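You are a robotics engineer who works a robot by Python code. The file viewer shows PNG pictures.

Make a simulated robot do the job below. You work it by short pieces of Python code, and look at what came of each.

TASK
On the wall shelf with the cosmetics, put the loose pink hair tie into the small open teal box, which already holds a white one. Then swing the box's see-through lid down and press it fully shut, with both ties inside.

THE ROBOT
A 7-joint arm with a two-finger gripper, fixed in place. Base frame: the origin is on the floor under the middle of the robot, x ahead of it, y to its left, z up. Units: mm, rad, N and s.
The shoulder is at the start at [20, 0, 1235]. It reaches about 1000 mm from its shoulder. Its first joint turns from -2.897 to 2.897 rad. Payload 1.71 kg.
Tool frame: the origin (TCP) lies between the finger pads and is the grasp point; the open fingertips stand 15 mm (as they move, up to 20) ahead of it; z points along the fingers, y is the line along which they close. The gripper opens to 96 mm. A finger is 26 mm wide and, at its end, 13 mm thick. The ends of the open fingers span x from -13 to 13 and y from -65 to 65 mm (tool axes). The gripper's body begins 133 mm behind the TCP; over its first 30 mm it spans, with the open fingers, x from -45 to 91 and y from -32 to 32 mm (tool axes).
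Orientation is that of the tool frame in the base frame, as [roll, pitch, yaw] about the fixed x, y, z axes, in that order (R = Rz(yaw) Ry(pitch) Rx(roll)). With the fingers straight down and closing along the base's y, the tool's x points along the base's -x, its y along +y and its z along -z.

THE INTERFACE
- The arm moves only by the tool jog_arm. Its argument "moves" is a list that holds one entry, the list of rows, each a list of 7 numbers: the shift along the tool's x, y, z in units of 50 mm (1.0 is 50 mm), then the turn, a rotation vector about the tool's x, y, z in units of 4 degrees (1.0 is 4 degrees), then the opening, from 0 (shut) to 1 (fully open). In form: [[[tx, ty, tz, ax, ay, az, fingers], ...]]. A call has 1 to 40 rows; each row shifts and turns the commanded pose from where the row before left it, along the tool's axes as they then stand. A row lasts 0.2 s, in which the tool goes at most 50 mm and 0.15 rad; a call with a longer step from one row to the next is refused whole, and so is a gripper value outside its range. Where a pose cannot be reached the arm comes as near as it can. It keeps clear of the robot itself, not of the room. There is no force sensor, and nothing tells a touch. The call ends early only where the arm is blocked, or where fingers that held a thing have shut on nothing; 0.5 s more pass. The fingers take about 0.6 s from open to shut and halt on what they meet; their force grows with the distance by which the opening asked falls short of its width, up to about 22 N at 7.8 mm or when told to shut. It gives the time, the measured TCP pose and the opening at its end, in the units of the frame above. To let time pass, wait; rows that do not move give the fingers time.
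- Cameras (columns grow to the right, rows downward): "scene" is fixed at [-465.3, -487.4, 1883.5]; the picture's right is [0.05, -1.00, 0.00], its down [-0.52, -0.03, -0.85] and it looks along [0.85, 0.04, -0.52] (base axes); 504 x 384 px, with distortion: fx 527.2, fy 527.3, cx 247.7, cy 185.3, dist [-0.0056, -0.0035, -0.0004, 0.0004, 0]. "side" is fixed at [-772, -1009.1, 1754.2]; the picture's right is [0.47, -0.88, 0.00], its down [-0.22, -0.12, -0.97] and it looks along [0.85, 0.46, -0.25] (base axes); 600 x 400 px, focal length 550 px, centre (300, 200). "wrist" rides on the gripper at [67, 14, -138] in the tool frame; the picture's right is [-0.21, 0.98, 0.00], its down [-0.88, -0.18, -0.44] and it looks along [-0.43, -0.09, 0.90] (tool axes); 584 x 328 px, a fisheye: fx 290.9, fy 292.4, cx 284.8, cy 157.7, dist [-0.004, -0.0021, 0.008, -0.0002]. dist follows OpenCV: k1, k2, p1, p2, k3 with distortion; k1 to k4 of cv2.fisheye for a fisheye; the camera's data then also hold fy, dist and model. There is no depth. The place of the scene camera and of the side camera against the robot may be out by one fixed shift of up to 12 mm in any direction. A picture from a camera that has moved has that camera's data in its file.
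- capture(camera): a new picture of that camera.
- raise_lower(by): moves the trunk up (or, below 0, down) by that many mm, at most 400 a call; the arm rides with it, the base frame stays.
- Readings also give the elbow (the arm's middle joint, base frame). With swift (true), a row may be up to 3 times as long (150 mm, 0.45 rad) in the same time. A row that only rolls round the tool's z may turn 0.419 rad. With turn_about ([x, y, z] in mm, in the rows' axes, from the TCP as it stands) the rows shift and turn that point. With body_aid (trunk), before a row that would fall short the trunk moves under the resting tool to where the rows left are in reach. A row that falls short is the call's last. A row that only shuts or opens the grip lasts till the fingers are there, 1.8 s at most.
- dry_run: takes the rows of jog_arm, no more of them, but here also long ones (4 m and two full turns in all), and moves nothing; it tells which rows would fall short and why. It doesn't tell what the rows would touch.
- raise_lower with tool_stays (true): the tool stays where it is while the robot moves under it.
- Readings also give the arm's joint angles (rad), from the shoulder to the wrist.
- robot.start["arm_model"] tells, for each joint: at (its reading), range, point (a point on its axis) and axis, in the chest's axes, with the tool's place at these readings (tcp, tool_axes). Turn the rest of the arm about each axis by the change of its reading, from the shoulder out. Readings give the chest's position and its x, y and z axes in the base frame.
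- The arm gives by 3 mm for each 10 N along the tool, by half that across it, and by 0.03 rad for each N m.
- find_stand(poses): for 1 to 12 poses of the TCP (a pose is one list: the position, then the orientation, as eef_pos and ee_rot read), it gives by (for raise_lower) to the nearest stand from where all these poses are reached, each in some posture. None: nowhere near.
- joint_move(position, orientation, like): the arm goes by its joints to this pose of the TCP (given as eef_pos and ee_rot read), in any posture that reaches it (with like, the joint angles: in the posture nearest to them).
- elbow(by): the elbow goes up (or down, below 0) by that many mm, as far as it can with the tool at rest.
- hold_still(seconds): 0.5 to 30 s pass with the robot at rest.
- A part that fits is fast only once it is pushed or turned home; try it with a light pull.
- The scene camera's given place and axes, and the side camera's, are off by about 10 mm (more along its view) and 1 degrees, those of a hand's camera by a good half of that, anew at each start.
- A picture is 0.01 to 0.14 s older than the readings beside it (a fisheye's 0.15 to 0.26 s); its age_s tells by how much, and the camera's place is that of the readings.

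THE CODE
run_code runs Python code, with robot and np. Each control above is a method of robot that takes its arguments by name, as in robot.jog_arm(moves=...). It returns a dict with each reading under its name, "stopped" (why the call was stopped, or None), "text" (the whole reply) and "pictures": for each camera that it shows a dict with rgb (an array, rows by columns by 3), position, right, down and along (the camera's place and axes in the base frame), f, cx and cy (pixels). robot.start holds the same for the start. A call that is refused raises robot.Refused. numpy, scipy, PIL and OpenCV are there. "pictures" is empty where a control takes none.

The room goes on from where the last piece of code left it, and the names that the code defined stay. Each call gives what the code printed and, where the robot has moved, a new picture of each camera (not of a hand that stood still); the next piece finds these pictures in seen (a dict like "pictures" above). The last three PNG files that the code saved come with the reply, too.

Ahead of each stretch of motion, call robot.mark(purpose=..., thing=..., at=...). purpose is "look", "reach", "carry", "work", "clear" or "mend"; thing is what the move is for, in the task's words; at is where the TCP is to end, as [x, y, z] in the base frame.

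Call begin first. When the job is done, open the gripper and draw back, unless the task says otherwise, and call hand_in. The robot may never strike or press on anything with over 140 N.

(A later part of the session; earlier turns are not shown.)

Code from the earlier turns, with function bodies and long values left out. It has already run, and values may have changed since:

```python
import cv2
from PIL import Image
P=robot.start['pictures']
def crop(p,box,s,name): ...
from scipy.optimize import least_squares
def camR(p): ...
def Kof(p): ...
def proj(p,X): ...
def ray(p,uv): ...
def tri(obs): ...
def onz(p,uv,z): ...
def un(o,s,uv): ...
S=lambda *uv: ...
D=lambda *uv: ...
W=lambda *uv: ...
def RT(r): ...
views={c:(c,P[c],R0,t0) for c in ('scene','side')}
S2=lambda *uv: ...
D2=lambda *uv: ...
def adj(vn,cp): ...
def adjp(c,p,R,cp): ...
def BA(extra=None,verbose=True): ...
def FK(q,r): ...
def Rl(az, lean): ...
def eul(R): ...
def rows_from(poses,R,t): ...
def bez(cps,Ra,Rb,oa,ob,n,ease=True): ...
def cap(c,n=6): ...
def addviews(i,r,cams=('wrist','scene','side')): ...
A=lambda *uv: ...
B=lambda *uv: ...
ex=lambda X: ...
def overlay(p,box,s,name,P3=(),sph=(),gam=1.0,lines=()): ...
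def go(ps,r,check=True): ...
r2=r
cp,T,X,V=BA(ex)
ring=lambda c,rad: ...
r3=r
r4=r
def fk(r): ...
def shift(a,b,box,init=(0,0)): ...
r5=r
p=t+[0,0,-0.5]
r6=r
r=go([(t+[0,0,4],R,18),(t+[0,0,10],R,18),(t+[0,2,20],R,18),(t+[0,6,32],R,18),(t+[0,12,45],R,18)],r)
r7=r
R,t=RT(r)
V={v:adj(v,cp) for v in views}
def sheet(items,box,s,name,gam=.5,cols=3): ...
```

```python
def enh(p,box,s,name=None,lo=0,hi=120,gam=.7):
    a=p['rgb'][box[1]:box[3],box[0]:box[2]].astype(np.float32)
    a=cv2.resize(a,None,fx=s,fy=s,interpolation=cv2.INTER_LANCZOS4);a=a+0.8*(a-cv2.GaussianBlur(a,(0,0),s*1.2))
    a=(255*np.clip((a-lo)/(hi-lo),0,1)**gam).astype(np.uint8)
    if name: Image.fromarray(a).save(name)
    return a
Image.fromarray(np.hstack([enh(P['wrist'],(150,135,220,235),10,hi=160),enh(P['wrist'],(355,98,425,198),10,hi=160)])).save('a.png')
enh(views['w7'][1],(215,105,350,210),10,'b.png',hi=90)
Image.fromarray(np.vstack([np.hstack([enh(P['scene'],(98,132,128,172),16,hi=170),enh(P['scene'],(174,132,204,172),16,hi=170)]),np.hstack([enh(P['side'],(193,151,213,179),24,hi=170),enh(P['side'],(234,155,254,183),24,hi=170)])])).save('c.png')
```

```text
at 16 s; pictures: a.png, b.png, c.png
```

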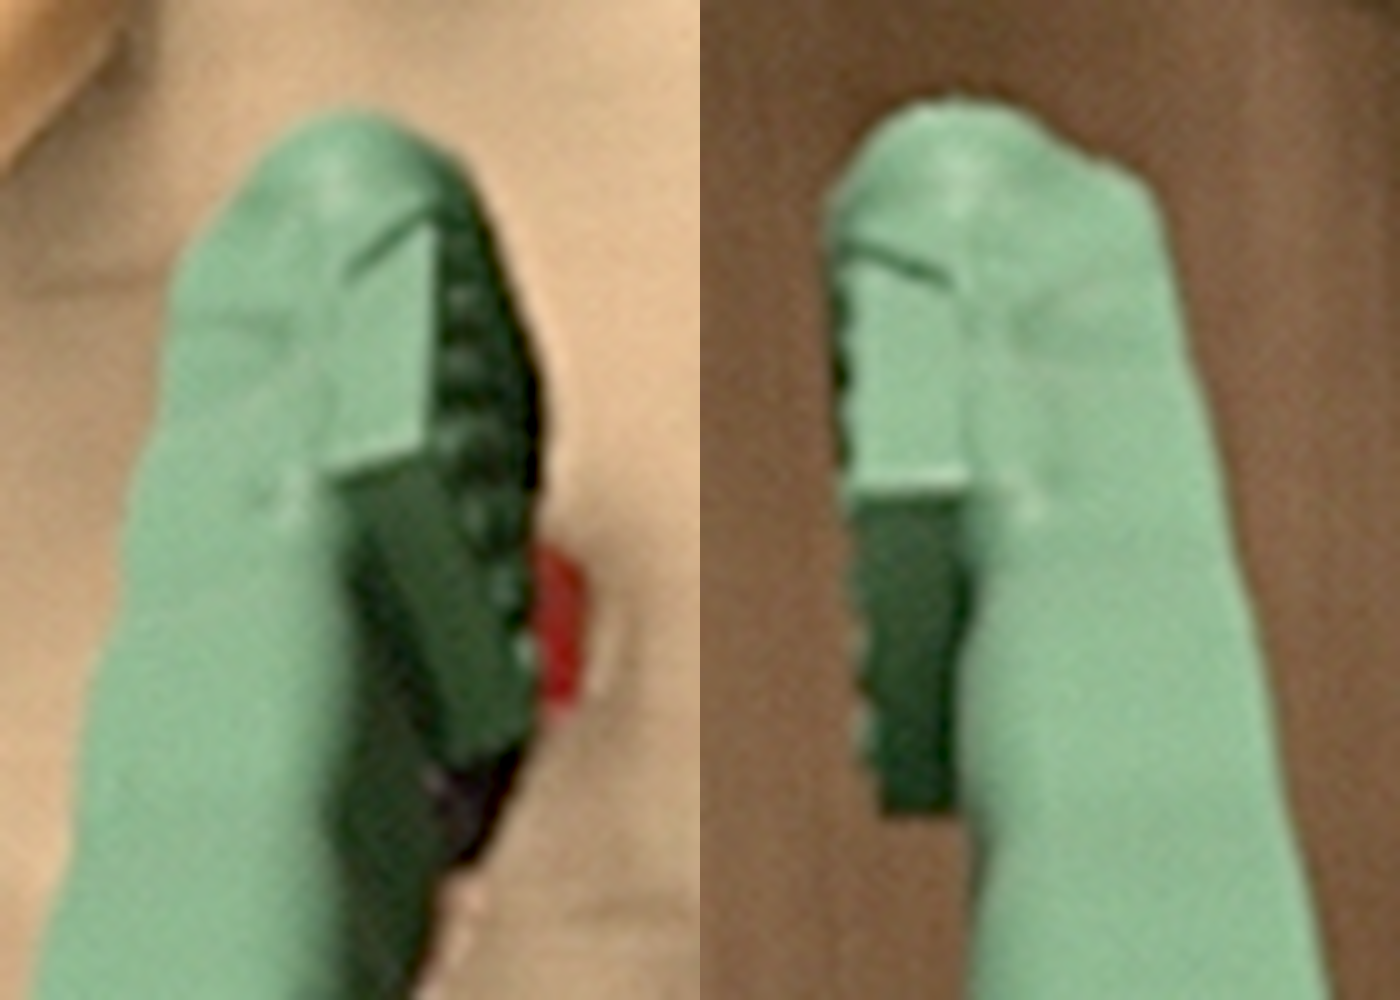

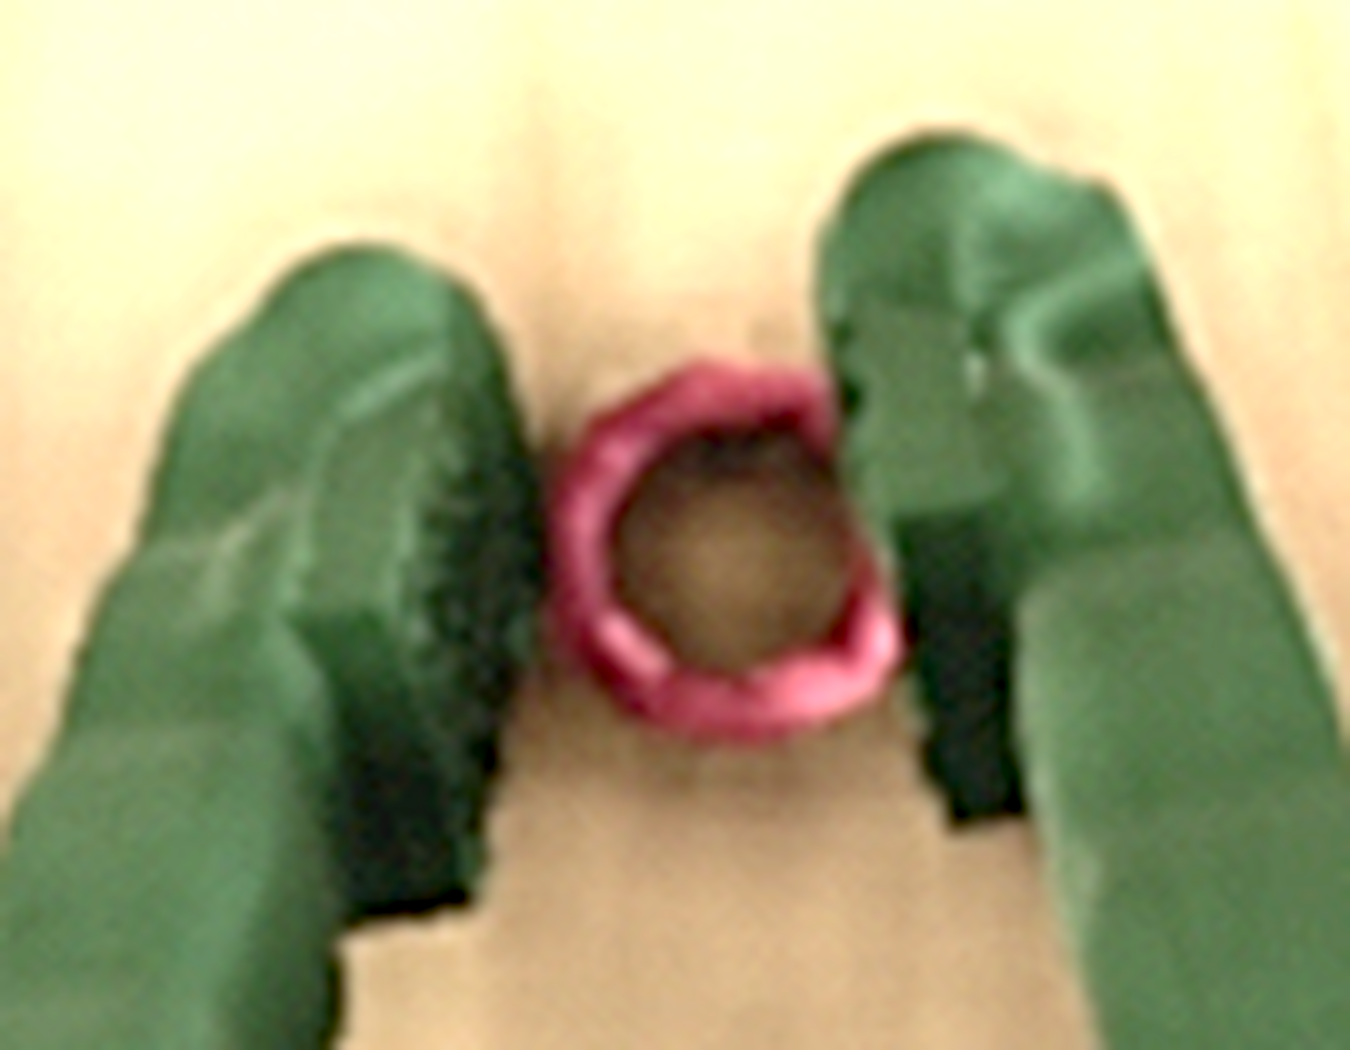

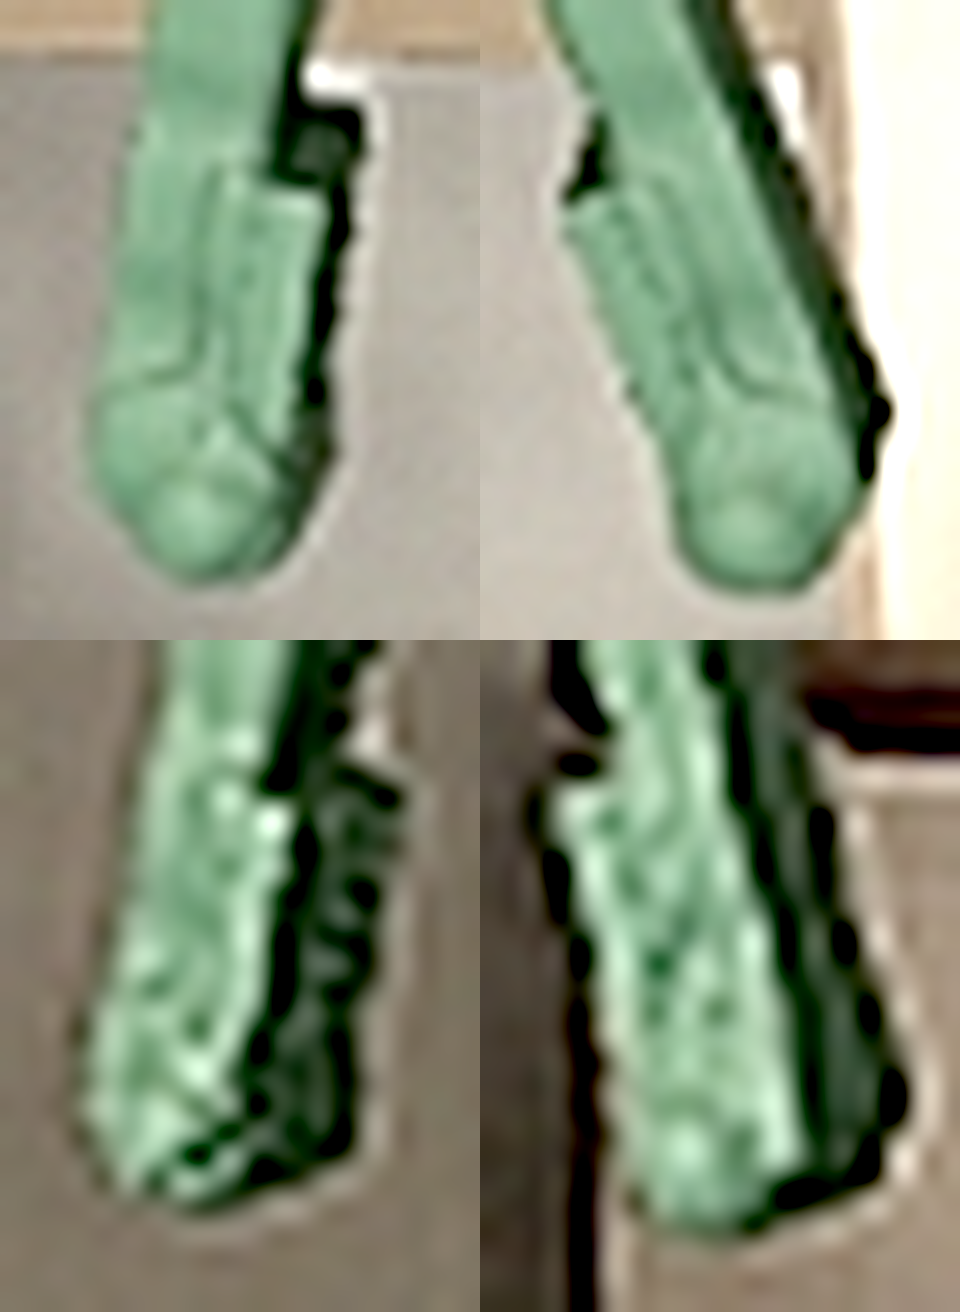

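```python
def camtool(v):
    c,p,R,t=views[v];q=adj(v,cp);o=dict(q)
    o['position']=R.T@(q['position']-t)
    for a in('right','down','along'):o[a]=R.T@q[a]
    return o
for v in('w1','w3','w7'): print(camtool(v)['position'],camtool(v)['along'])
CT=camtool('w7')
def camat(t,R,rgb=None):
    o=dict(CT);o['position']=t+R@CT['position']
    for a in('right','down','along'):o[a]=R@CT[a]
    if rgb is not None:o['rgb']=rgb
    return o
def ringfit(rgb,c0,r0):
    a=rgb.astype(np.float32);red=(a[...,0]-a[...,1]*1.35+ (a[...,2]-a[...,1]*.75))/(a[...,0]+12)
    P_=[]
    for th in np.linspace(0,6.283,60,endpoint=False):
        rr=np.arange(r0-6,r0+6,.25);xs=c0[0]+rr*np.cos(th);ys=c0[1]+rr*np.sin(th)
        v=cv2.remap(red,xs.astype(np.float32)[None],ys.astype(np.float32)[None],cv2.INTER_LINEAR)[0]
        if v.max()>.3:
            w=np.clip(v-v.max()*.5,0,None);q=(w*rr).sum()/w.sum();P_.append([c0[0]+q*np.cos(th),c0[1]+q*np.sin(th)])
    P_=np.array(P_);s=least_squares(lambda x:np.linalg.norm(P_-x[:2],axis=1)-x[2],[*c0,r0],loss='soft_l1',f_scale=.4);return s.x,len(P_)
for v,rr,c0,r0 in(('w2',r2,(291,163),16),('w3',r3,(287,157.5),18),('w4',r4,(289,158),18),('w5',r5,(287,159),18),('w6',r6,(286,159),18),('w7',r7,(289,160),16)):
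    x,n=ringfit(views[v][1]['rgb'],c0,r0);t,R=fk(rr);c=camat(t,R);Xr=onz(c,x[:2],1325.5)
    print(v,x,n,Xr,'tool',R.T@(Xr-t),'rad',np.linalg.norm(onz(c,x[:2]+[x[2],0],1325.5)-Xr))
for v in('w2','w3','w4','w5','w6','w7'):
    d={'w2':22,'w3':17,'w4':0,'w5':11,'w6':3,'w7':0}[v]
    a=shift(views['w7'][1],views[v][1],(228,124,264,150),(-d,d/5))[1];b=shift(views['w7'][1],views[v][1],(296,112,335,136),(d,-d/6))[1]
    print(v,(b-a)@[.98,-.19]*161/291)
```

```text
[  66.44   14.5  -135.29] [-0.44 -0.09  0.89]
[  64.78   12.75 -135.95] [-0.44 -0.09  0.9 ]
[  66.35   13.79 -137.34] [-0.44 -0.09  0.89]
w2 [290.5  162.95  15.31] 60 [ 431.99 -721.74 1325.5 ] tool [-22.14  -0.81  33.08] rad 10.15009901338103
w3 [286.78 157.32  17.38] 60 [ 432.53 -721.84 1325.5 ] tool [-9.67 -0.87 17.02] rad 10.335302942822137
w4 [288.59 157.21  17.08] 37 [ 430.96 -723.08 1325.5 ] tool [-10.43   0.09  18.27] rad 10.23597231087876
w5 [286.21 158.24  17.47] 60 [ 431.5  -723.14 1325.5 ] tool [-9.37 -1.16 15.36] rad 10.293216068964993
w6 [284.48 158.19  17.03] 49 [ 433.45 -722.8  1325.5 ] tool [-9.29 -2.18 15.66] rad 10.063770695767404
w7 [287.41 160.    15.26] 51 [ 433.74 -722.93 1325.5 ] tool [-21.83  -2.8   37.52] rad 10.337325929055538
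w2 24.706451684486417
w3 18.779110613164217
w4 0.43377043340623994
w5 12.717239609551182
w6 3.674503377803003
w7 0.0
at 16 s; pictures: none, as the robot has not moved
```

```python
robot.mark(purpose="mend",thing="pink hair tie",at=[426,-718.5,1351])
R,t=RT(r)
r=go(bez([t,t+[-4.4,-5,-16.6]],R,R,22,22,3),r)
r8=r;addviews(8,r);print(fk(r)[0],r['chest position'])
x,n=ringfit(views['w8'][1]['rgb'],(278,161),17);t,R=fk(r);c=camat(t,R,views['w8'][1]['rgb']);Xr=onz(c,x[:2],1325.5)
print(x,n,Xr,'tool',R.T@(Xr-t))
sp=[(t+R@[sx*6.5,sy*17.6,13],6.6) for sx in(1,-1) for sy in(1,-1)];print([s[0] for s in sp])
overlay(c,(220,105,350,205),9,'b.png',[np.r_[sp[3][0][:2],1325.5]],sp,.5)
a=shift(views['w7'][1],views['w8'][1],(228,124,264,150),(-4,1))[1];b=shift(views['w7'][1],views['w8'][1],(296,112,335,136),(4,-1))[1];print((b-a)@[.98,-.19]*161/291,a,b)
```

```text
{'stopped': None, 'eef_pos': [426.1, -718.0, 1351.6], 'ee_rot': [3.14, -0.719, -1.534], 'opening': 21.9, 'joint angles': [1.018, 0.843, 0.12, 0.798, -0.56, 0.932, -2.361], 'elbow': [192.6, -275.3, 1538.6]} aim [ 426.1 -718.3 1350.8]
[ 426.49 -718.73 1351.84] [21.5, -0.5, 1296.3]
[280.92 161.5   16.01] 58 [ 432.07 -722.37 1325.5 ] tool [-14.4   -5.5   22.37]
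[array([ 409.37, -732.79, 1346.35]), array([ 444.54, -731.54, 1346.27]), array([ 409.  , -722.99, 1337.81]), array([ 444.18, -721.74, 1337.73])]
4.693029400540382 [-4.11  0.69] [ 4.27 -0.76]
at 17 s; pictures: scene, wrist, side, b.png
```

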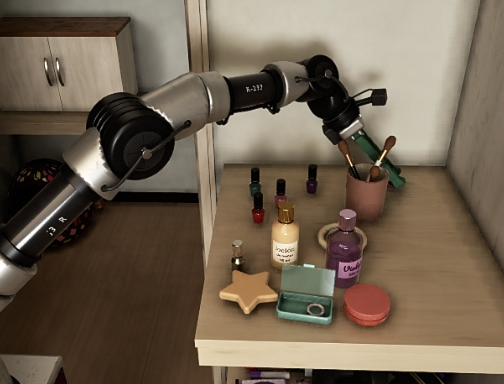

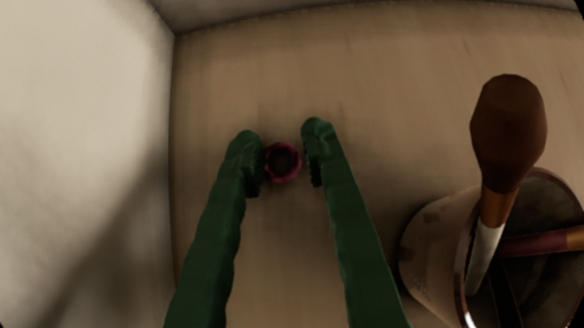

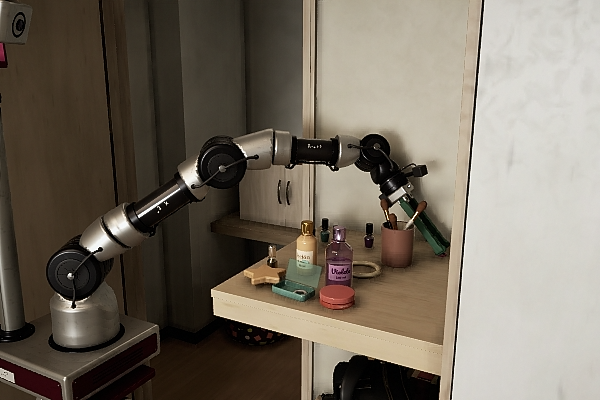

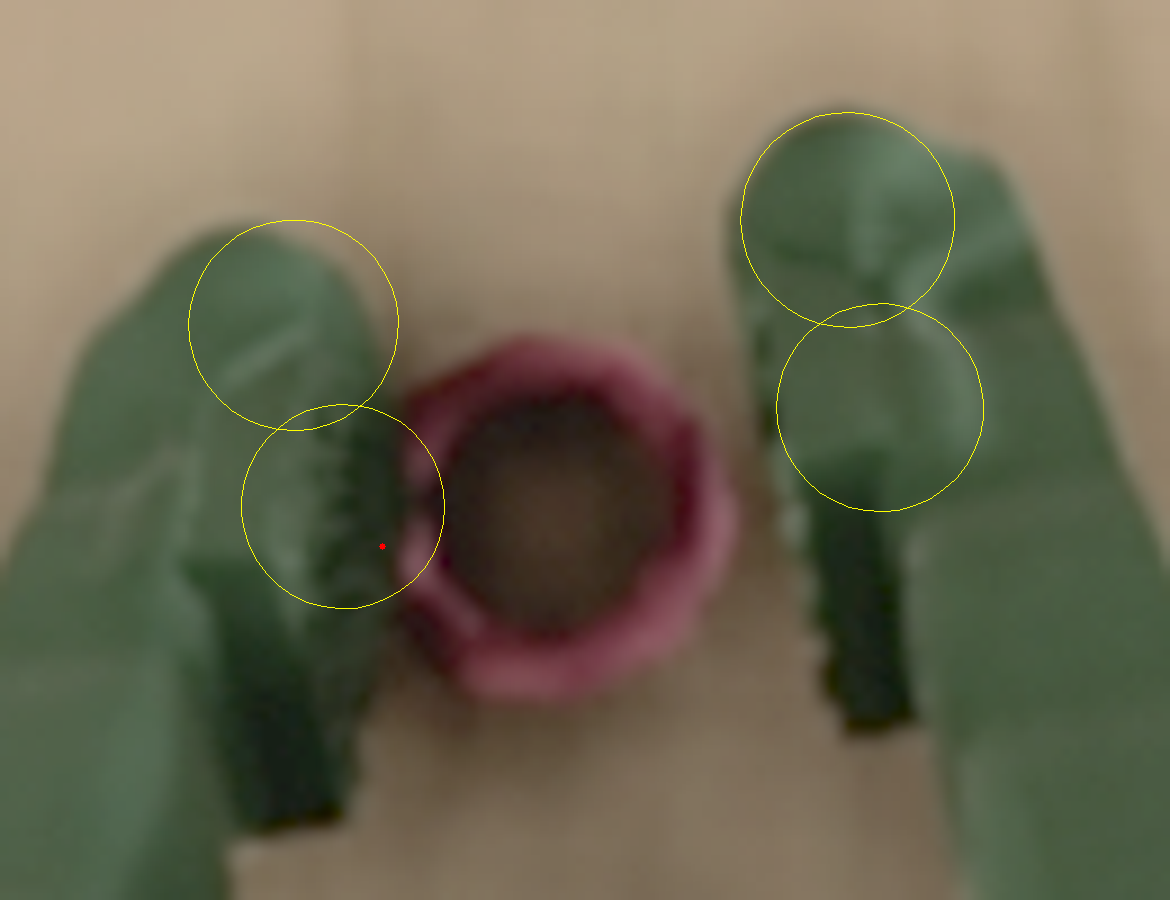

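```python
R,t=RT(r)
r=go([(t+[-2.7,0,-.5],R,18.8),(t+[-2.7,0,-2],R,18.8),(t+[-2.7,0,-5.3],R,18.8)],r)
def look(i):
    addviews(i,r);t,R=fk(r);print(t,r['chest position']);c=camat(t,R,views['w%d'%i][1]['rgb'])
    sp=[(t+R@[sx*6.5,sy*(r['opening']/2+7.4)-1.65,13],6.6) for sx in(1,-1) for sy in(1,-1)]
    overlay(c,(220,105,350,205),9,'b.png',[np.r_[sp[3][0][:2],1325.5]],sp,.5)
    Image.fromarray(np.hstack([enh(views['s%d'%i][1],(372,155,415,200),14,hi=170),enh(views['d%d'%i][1],(415,222,458,267),14,hi=170)])).save('c.png')
r9=r;look(9)
```

```text
{'stopped': None, 'eef_pos': [423.6, -717.6, 1348.0], 'ee_rot': [-3.14, -0.722, -1.534], 'opening': 18.7, 'joint angles': [1.019, 0.833, 0.115, 0.833, -0.565, 0.904, -2.347], 'elbow': [193.6, -270.6, 1542.0]} aim [ 423.4 -718.  1346.3]
[ 425.26 -718.23 1347.28] [21.3, -0.3, 1296.3]
at 18 s; pictures: scene, wrist, side, b.png, c.png
```

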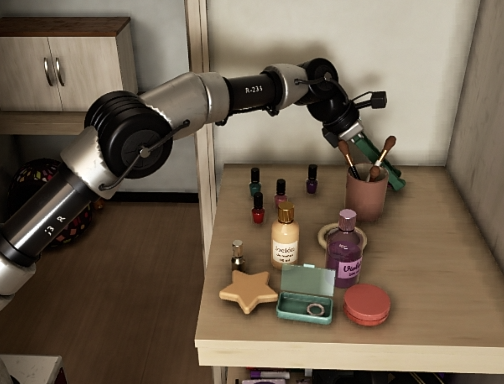

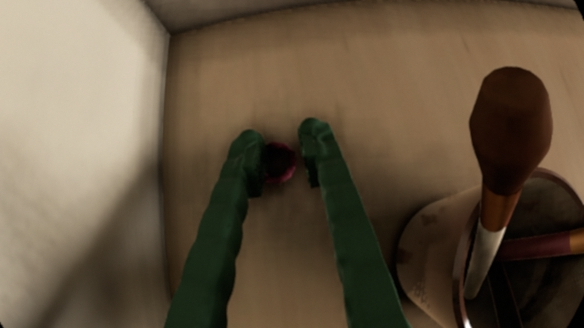

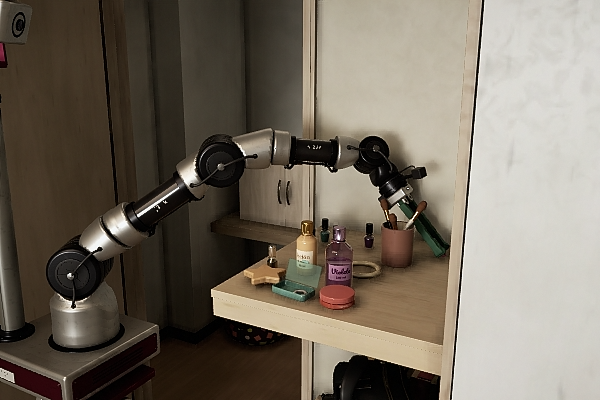

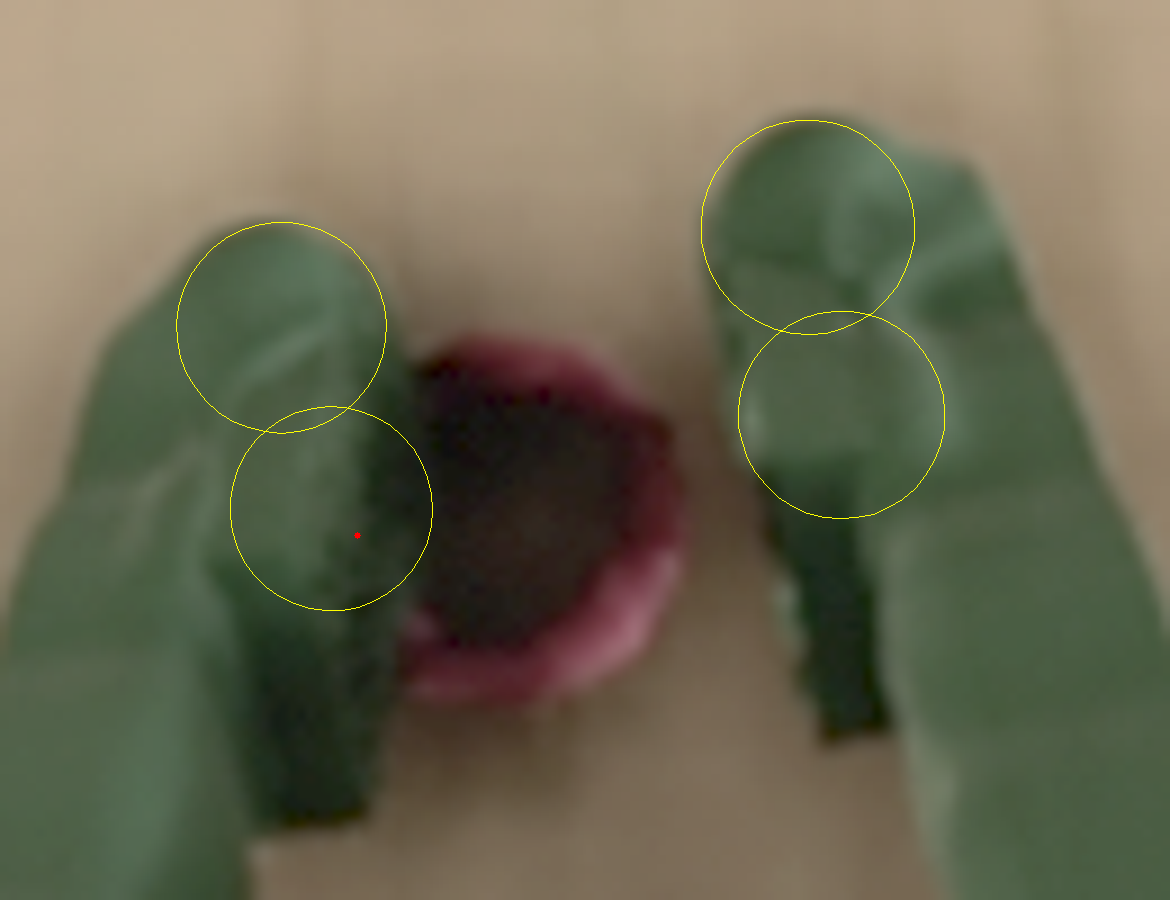

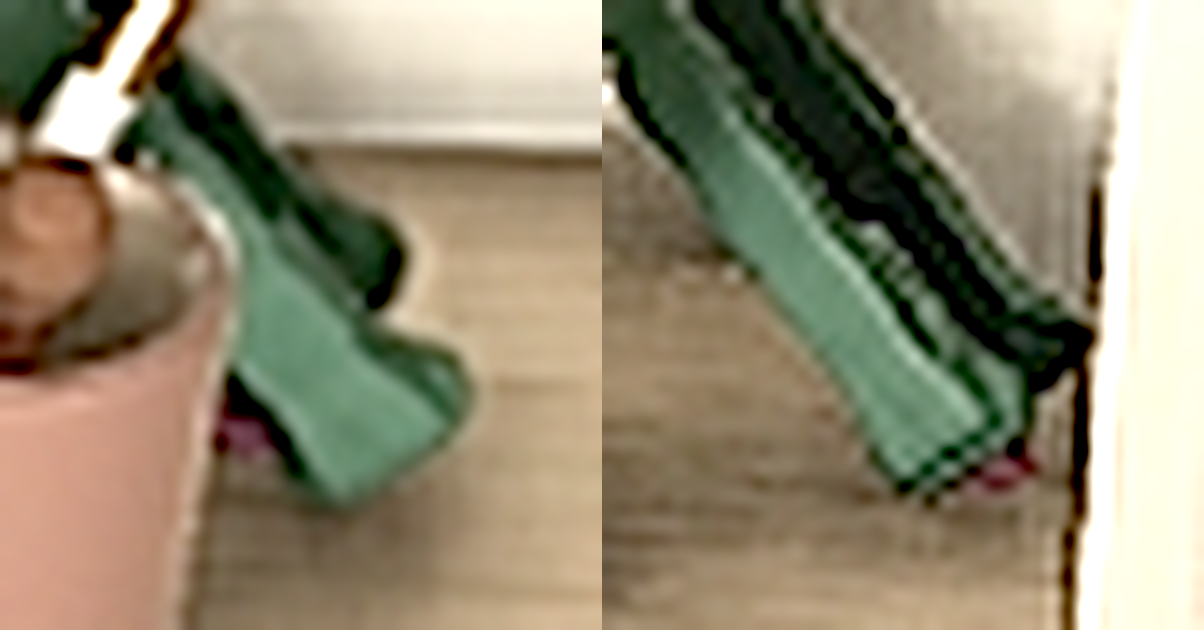

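```python
R,t=RT(r)
r=go([(t+[1.5,0,-.6],R,18.8),(t+[3.5,.1,-.8],R,18.8),(t+[5,.2,-.8],R,18.8)],r)
r10=r;look(10)
```

```text
{'stopped': None, 'eef_pos': [428.6, -717.0, 1346.0], 'ee_rot': [-3.14, -0.722, -1.536], 'opening': 18.7, 'joint angles': [1.014, 0.845, 0.115, 0.808, -0.564, 0.918, -2.349], 'elbow': [194.8, -273.5, 1532.9]} aim [ 428.6 -717.4 1347.2]
[ 428.51 -719.11 1347.67] [21.0, -0.1, 1296.3]
at 18 s; pictures: scene, wrist, side, b.png, c.png
```

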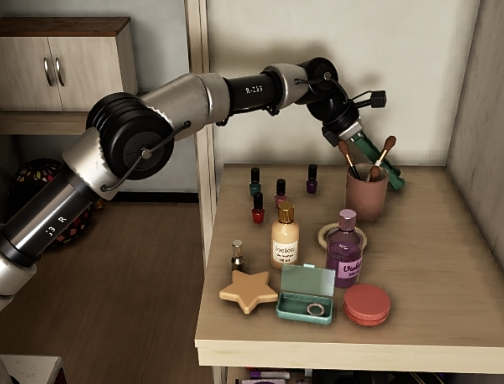

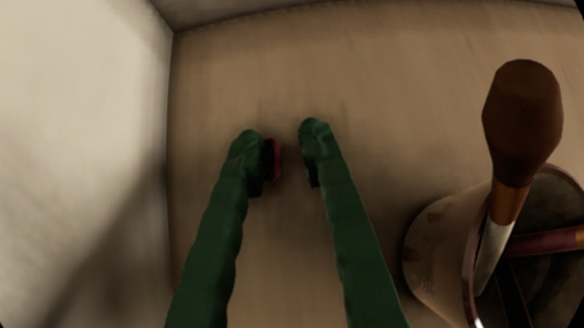

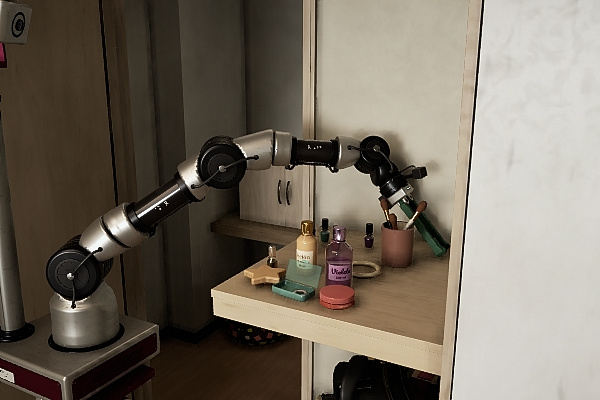

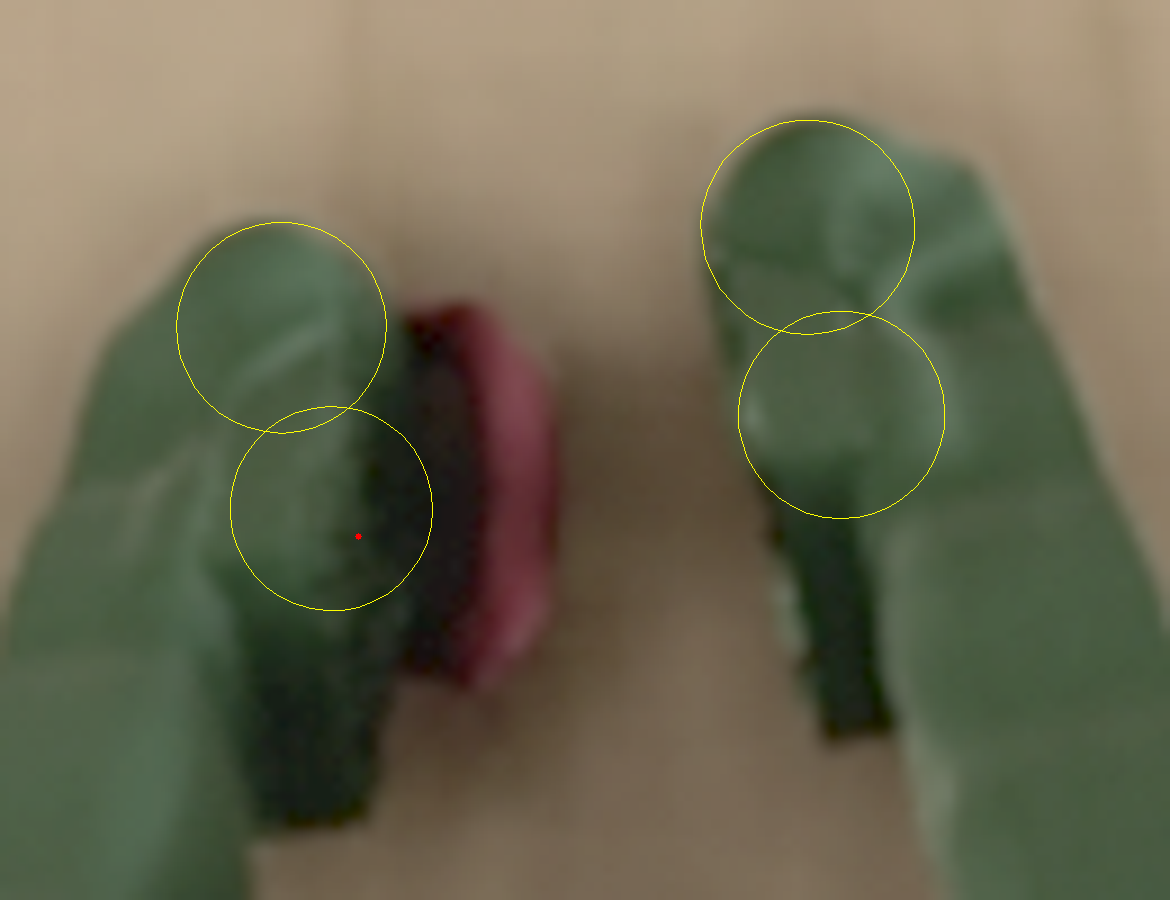

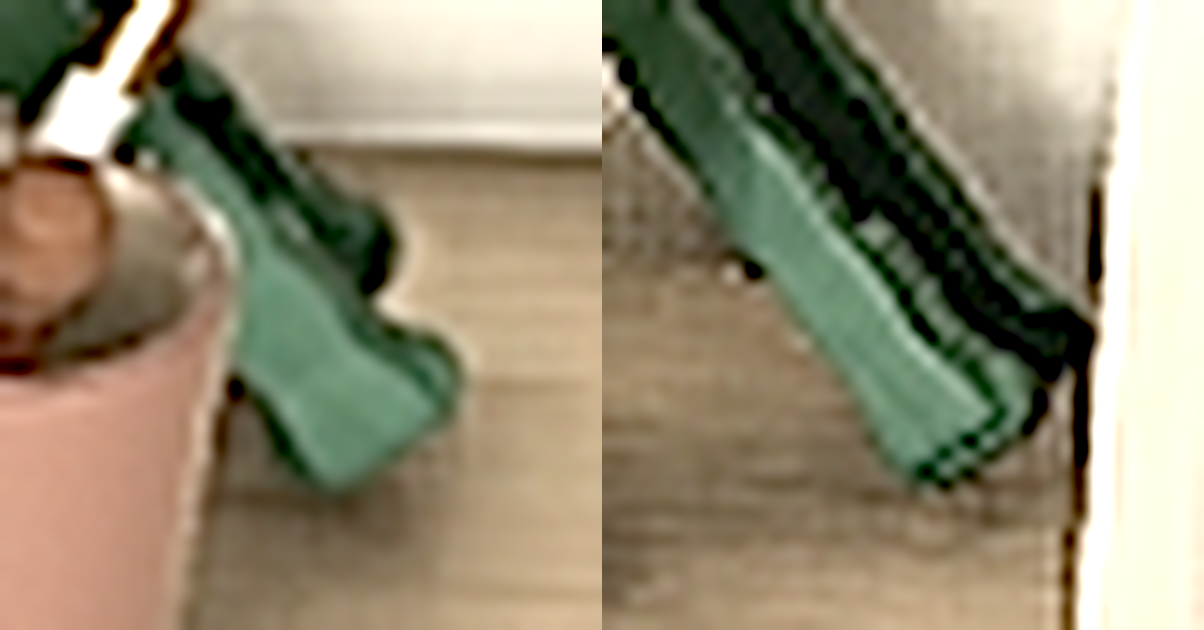

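```python
robot.mark(purpose="mend",thing="pink hair tie",at=[438,-717,1346])
R,t=RT(r)
r=go([(t+[2.6,.1,0],R,15.5),(t+[4.8,.2,0],R,12.2),(t+[7,.2,0],R,8.5),(t+[9.2,.3,0],R,4.6),(t+[10,.3,0],R,0),(t+[10,.3,0],R,0)],r)
r11=r;look(11)
```

```text
{'stopped': None, 'eef_pos': [437.2, -718.8, 1346.6], 'ee_rot': [-3.141, -0.719, -1.532], 'opening': 4.3, 'joint angles': [1.0, 0.869, 0.119, 0.761, -0.562, 0.942, -2.356], 'elbow': [202.5, -275.5, 1526.3]} aim [ 438.6 -716.7 1346. ]
[ 439.99 -718.07 1347.12] [21.3, 1.8, 1296.5]
at 25 s; pictures: scene, wrist, side, b.png, c.png
```

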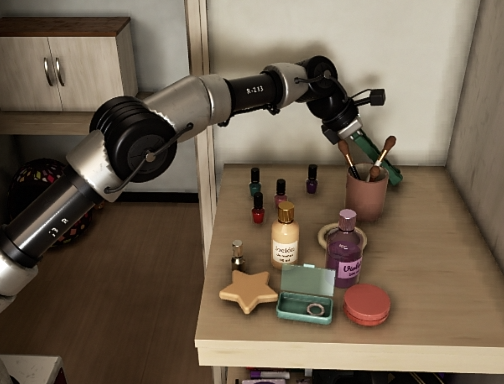

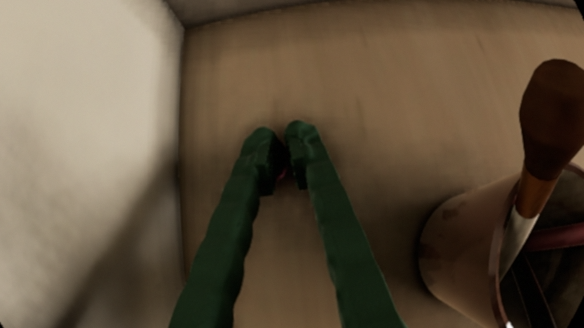

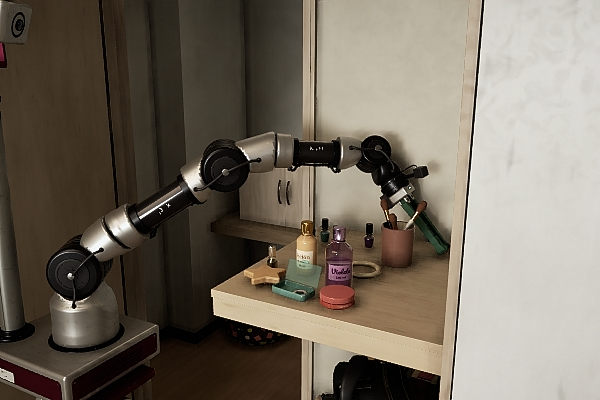

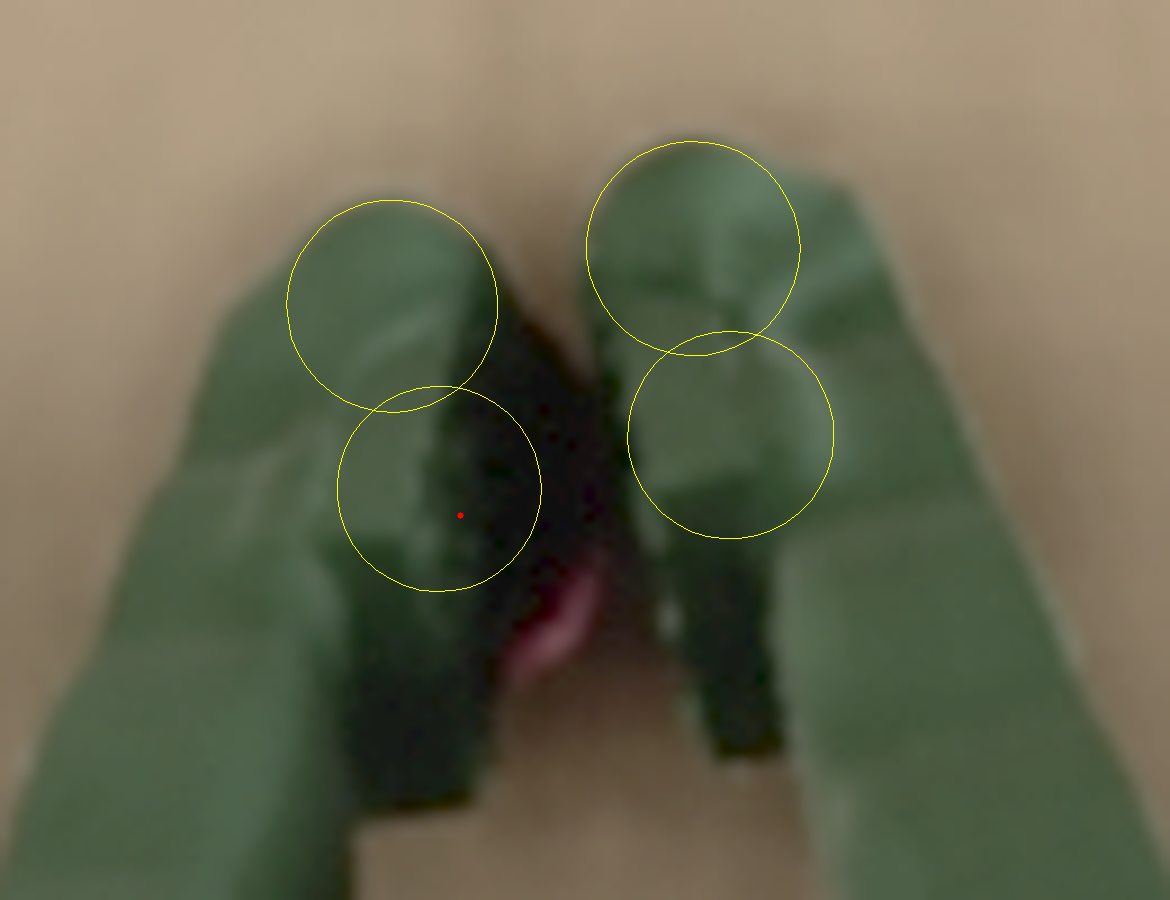

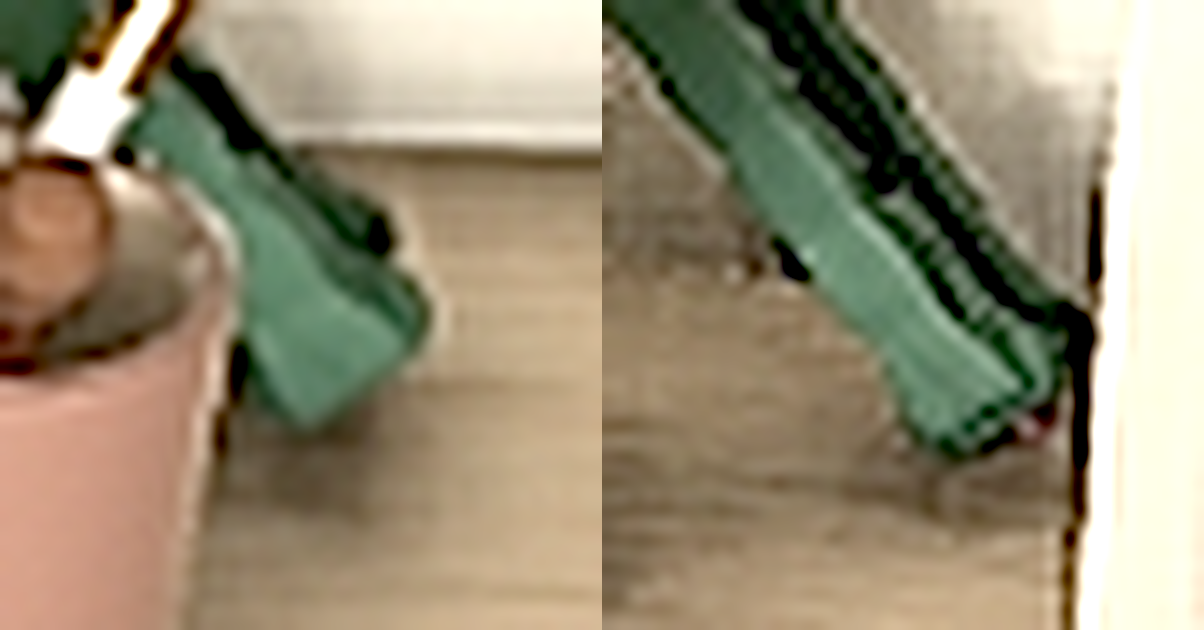

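```python
print(r['text'])
pw=cap('wrist',30);pd=cap('side',20);psn=cap('scene',20)
def capf(c,n): return np.mean([robot.capture(camera=c)['pictures'][c]['rgb'] for _ in range(n)],0)
f=capf('wrist',40)
def logv(f,box,s):
    a=cv2.resize(f[box[1]:box[3],box[0]:box[2]].astype(np.float32),None,fx=s,fy=s,interpolation=cv2.INTER_CUBIC)
    m=np.percentile(a,0.3);b=np.log(np.clip(a-m,0,None)+2)-np.log(2)
    ch_=(a[...,0]-a[...,1])/(a[...,0]+a[...,1]-2*m+8)
    return np.hstack([(255*np.clip(b/b.max(),0,1)).astype(np.uint8),cv2.cvtColor(np.clip(128+ch_*300,0,255).astype(np.uint8),cv2.COLOR_GRAY2RGB)])
Image.fromarray(logv(f,(245,115,320,200),10)).save('a.png')
Image.fromarray(logv(pd['rgb'],(422,230,455,263),20)).save('b.png')
Image.fromarray(logv(psn['rgb'],(376,162,409,195),20)).save('c.png')
```

```text
clock: 24.8
eef_pos: [437.2, -718.8, 1346.6]
ee_rot: [-3.141, -0.719, -1.532]
opening: 4.3
joint angles: [1.0, 0.869, 0.119, 0.761, -0.562, 0.942, -2.356]
elbow: [202.5, -275.5, 1526.3]
joints allow a turn about the tool's z of: [5.76, -0.698]
trunk travel left (down, up): [-376.0, 10.0]
chest position: [21.3, 1.8, 1296.5]
chest axes: [[0.9999, 0.0, -0.0162], [0.0, 1.0, -0.0003], [0.0162, 0.0003, 0.9999]]
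at 25 s; pictures: a.png, b.png, c.png
```

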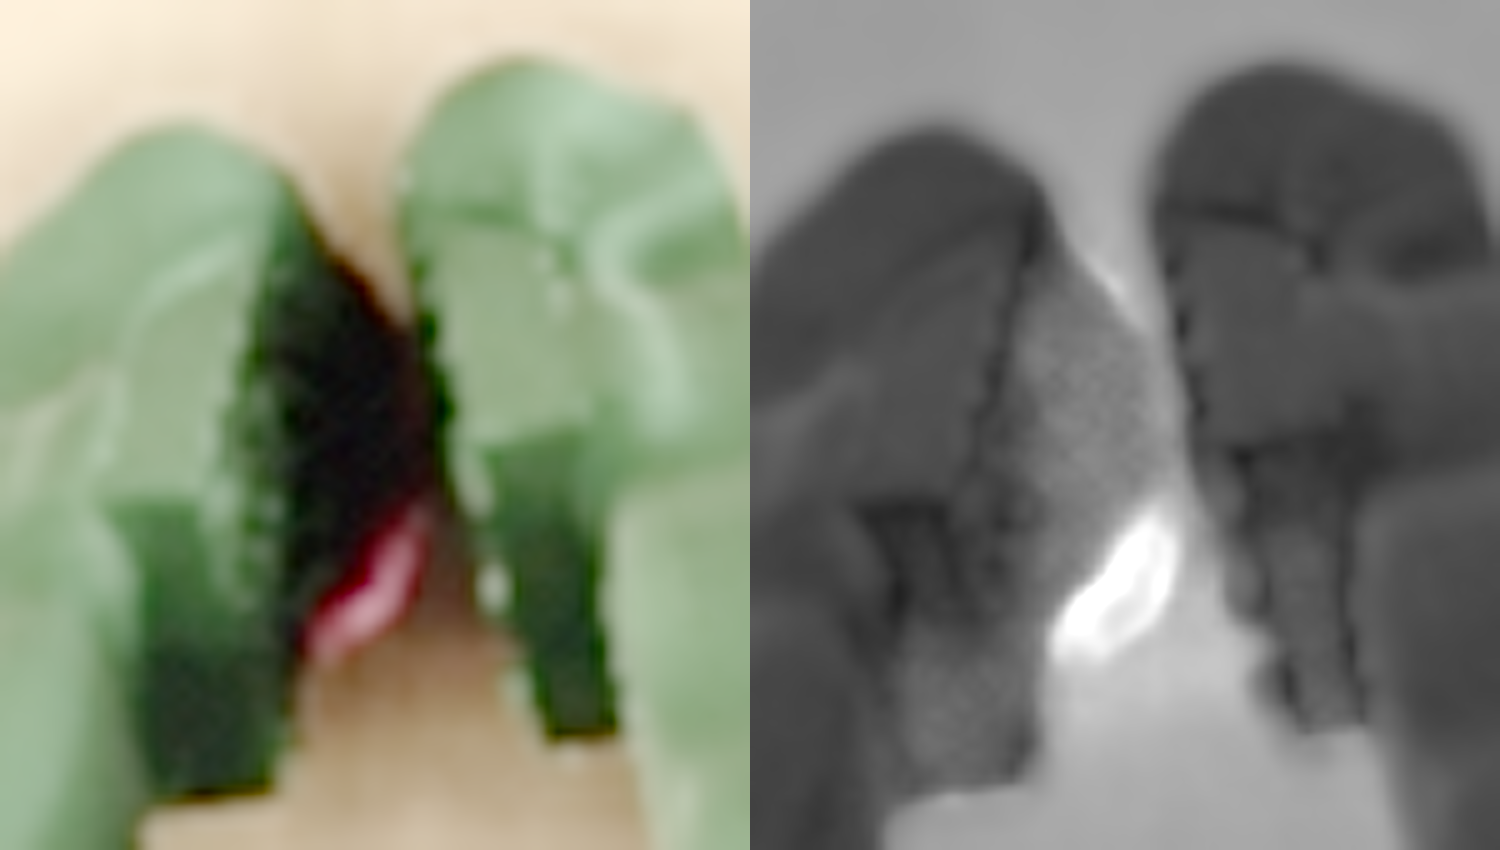

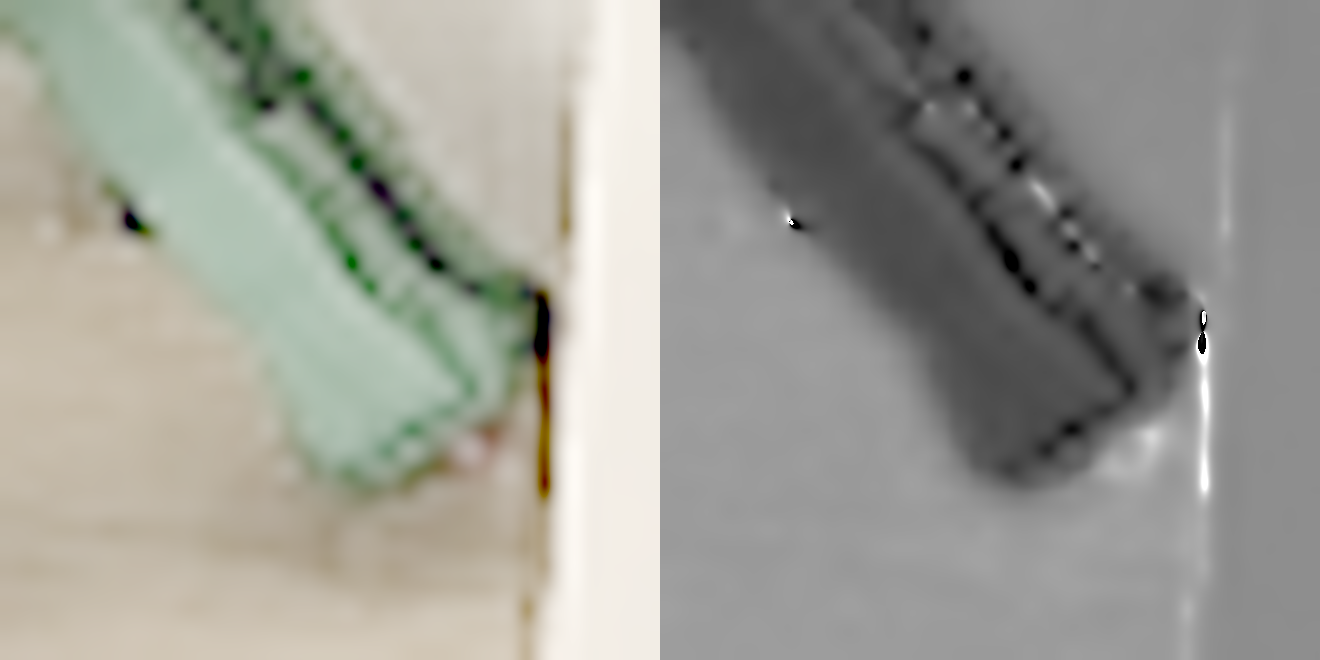

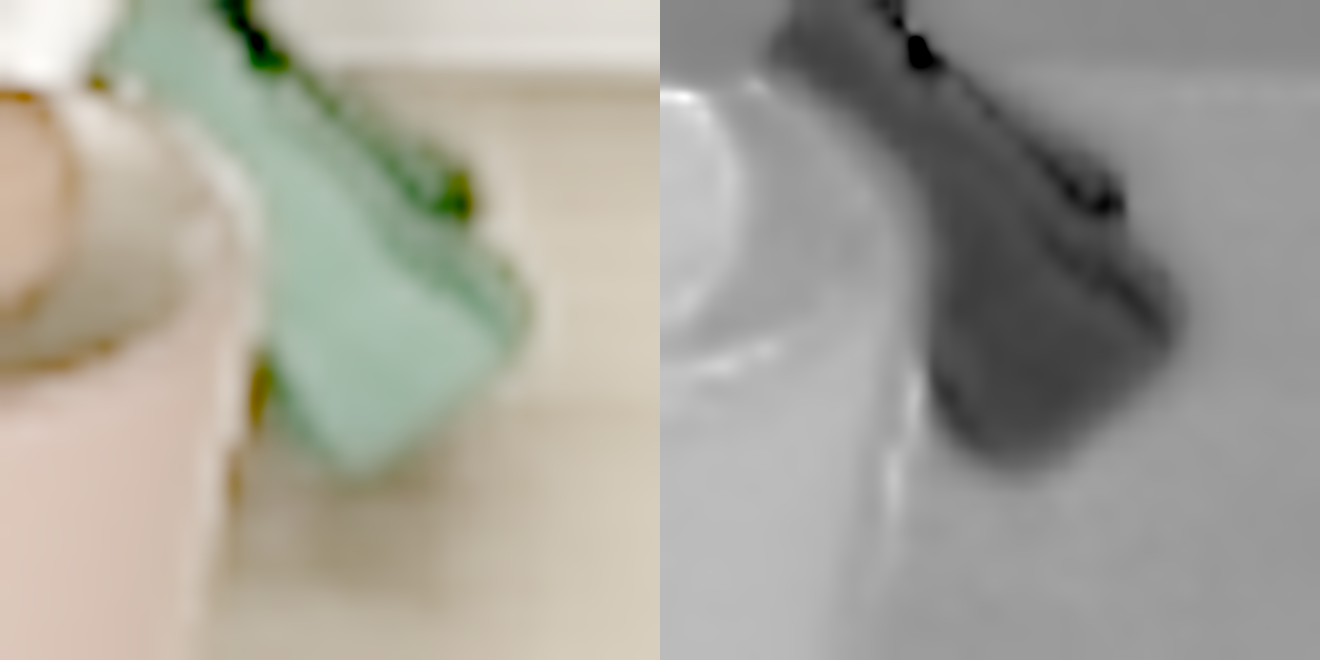

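```python
robot.mark(purpose="carry",thing="pink hair tie",at=[432,-707,1392])
R,t=RT(r)
r=go([(t+[0,0,5],R,0),(t+[-1,1,14],R,0),(t+[-3,5,29],R,0),(t+[-5,12,45],R,0)],r)
r12=r;addviews(12,r);print(r['text'])
f=capf('wrist',20)
Image.fromarray(logv(f,(235,115,320,200),9)).save('a.png')
Image.fromarray(logv(views['d12'][1]['rgb'],(418,212,455,249),18)).save('b.png')
Image.fromarray(logv(views['s12'][1]['rgb'],(374,142,411,179),18)).save('c.png')
```

```text
{'stopped': None, 'eef_pos': [435.2, -705.5, 1389.2], 'ee_rot': [3.14, -0.718, -1.53], 'opening': 4.3, 'joint angles': [0.997, 0.833, 0.131, 0.703, -0.545, 1.031, -2.402], 'elbow': [199.9, -268.7, 1537.6]} aim [ 432.2 -706.8 1391.6]
clock: 26.1
eef_pos: [435.2, -705.5, 1389.2]
ee_rot: [3.14, -0.718, -1.53]
opening: 4.3
joint angles: [0.997, 0.833, 0.131, 0.703, -0.545, 1.031, -2.402]
elbow: [199.9, -268.7, 1537.6]
joints allow a turn about the tool's z of: [5.76, -0.698]
trunk travel left (down, up): [-376.0, 10.0]
chest position: [21.7, 1.3, 1296.5]
chest axes: [[0.9999, 0.0, -0.0165], [0.0, 1.0, 0.0001], [0.0165, -0.0001, 0.9999]]
at 26 s; pictures: scene, wrist, side, a.png, b.png, c.png
```

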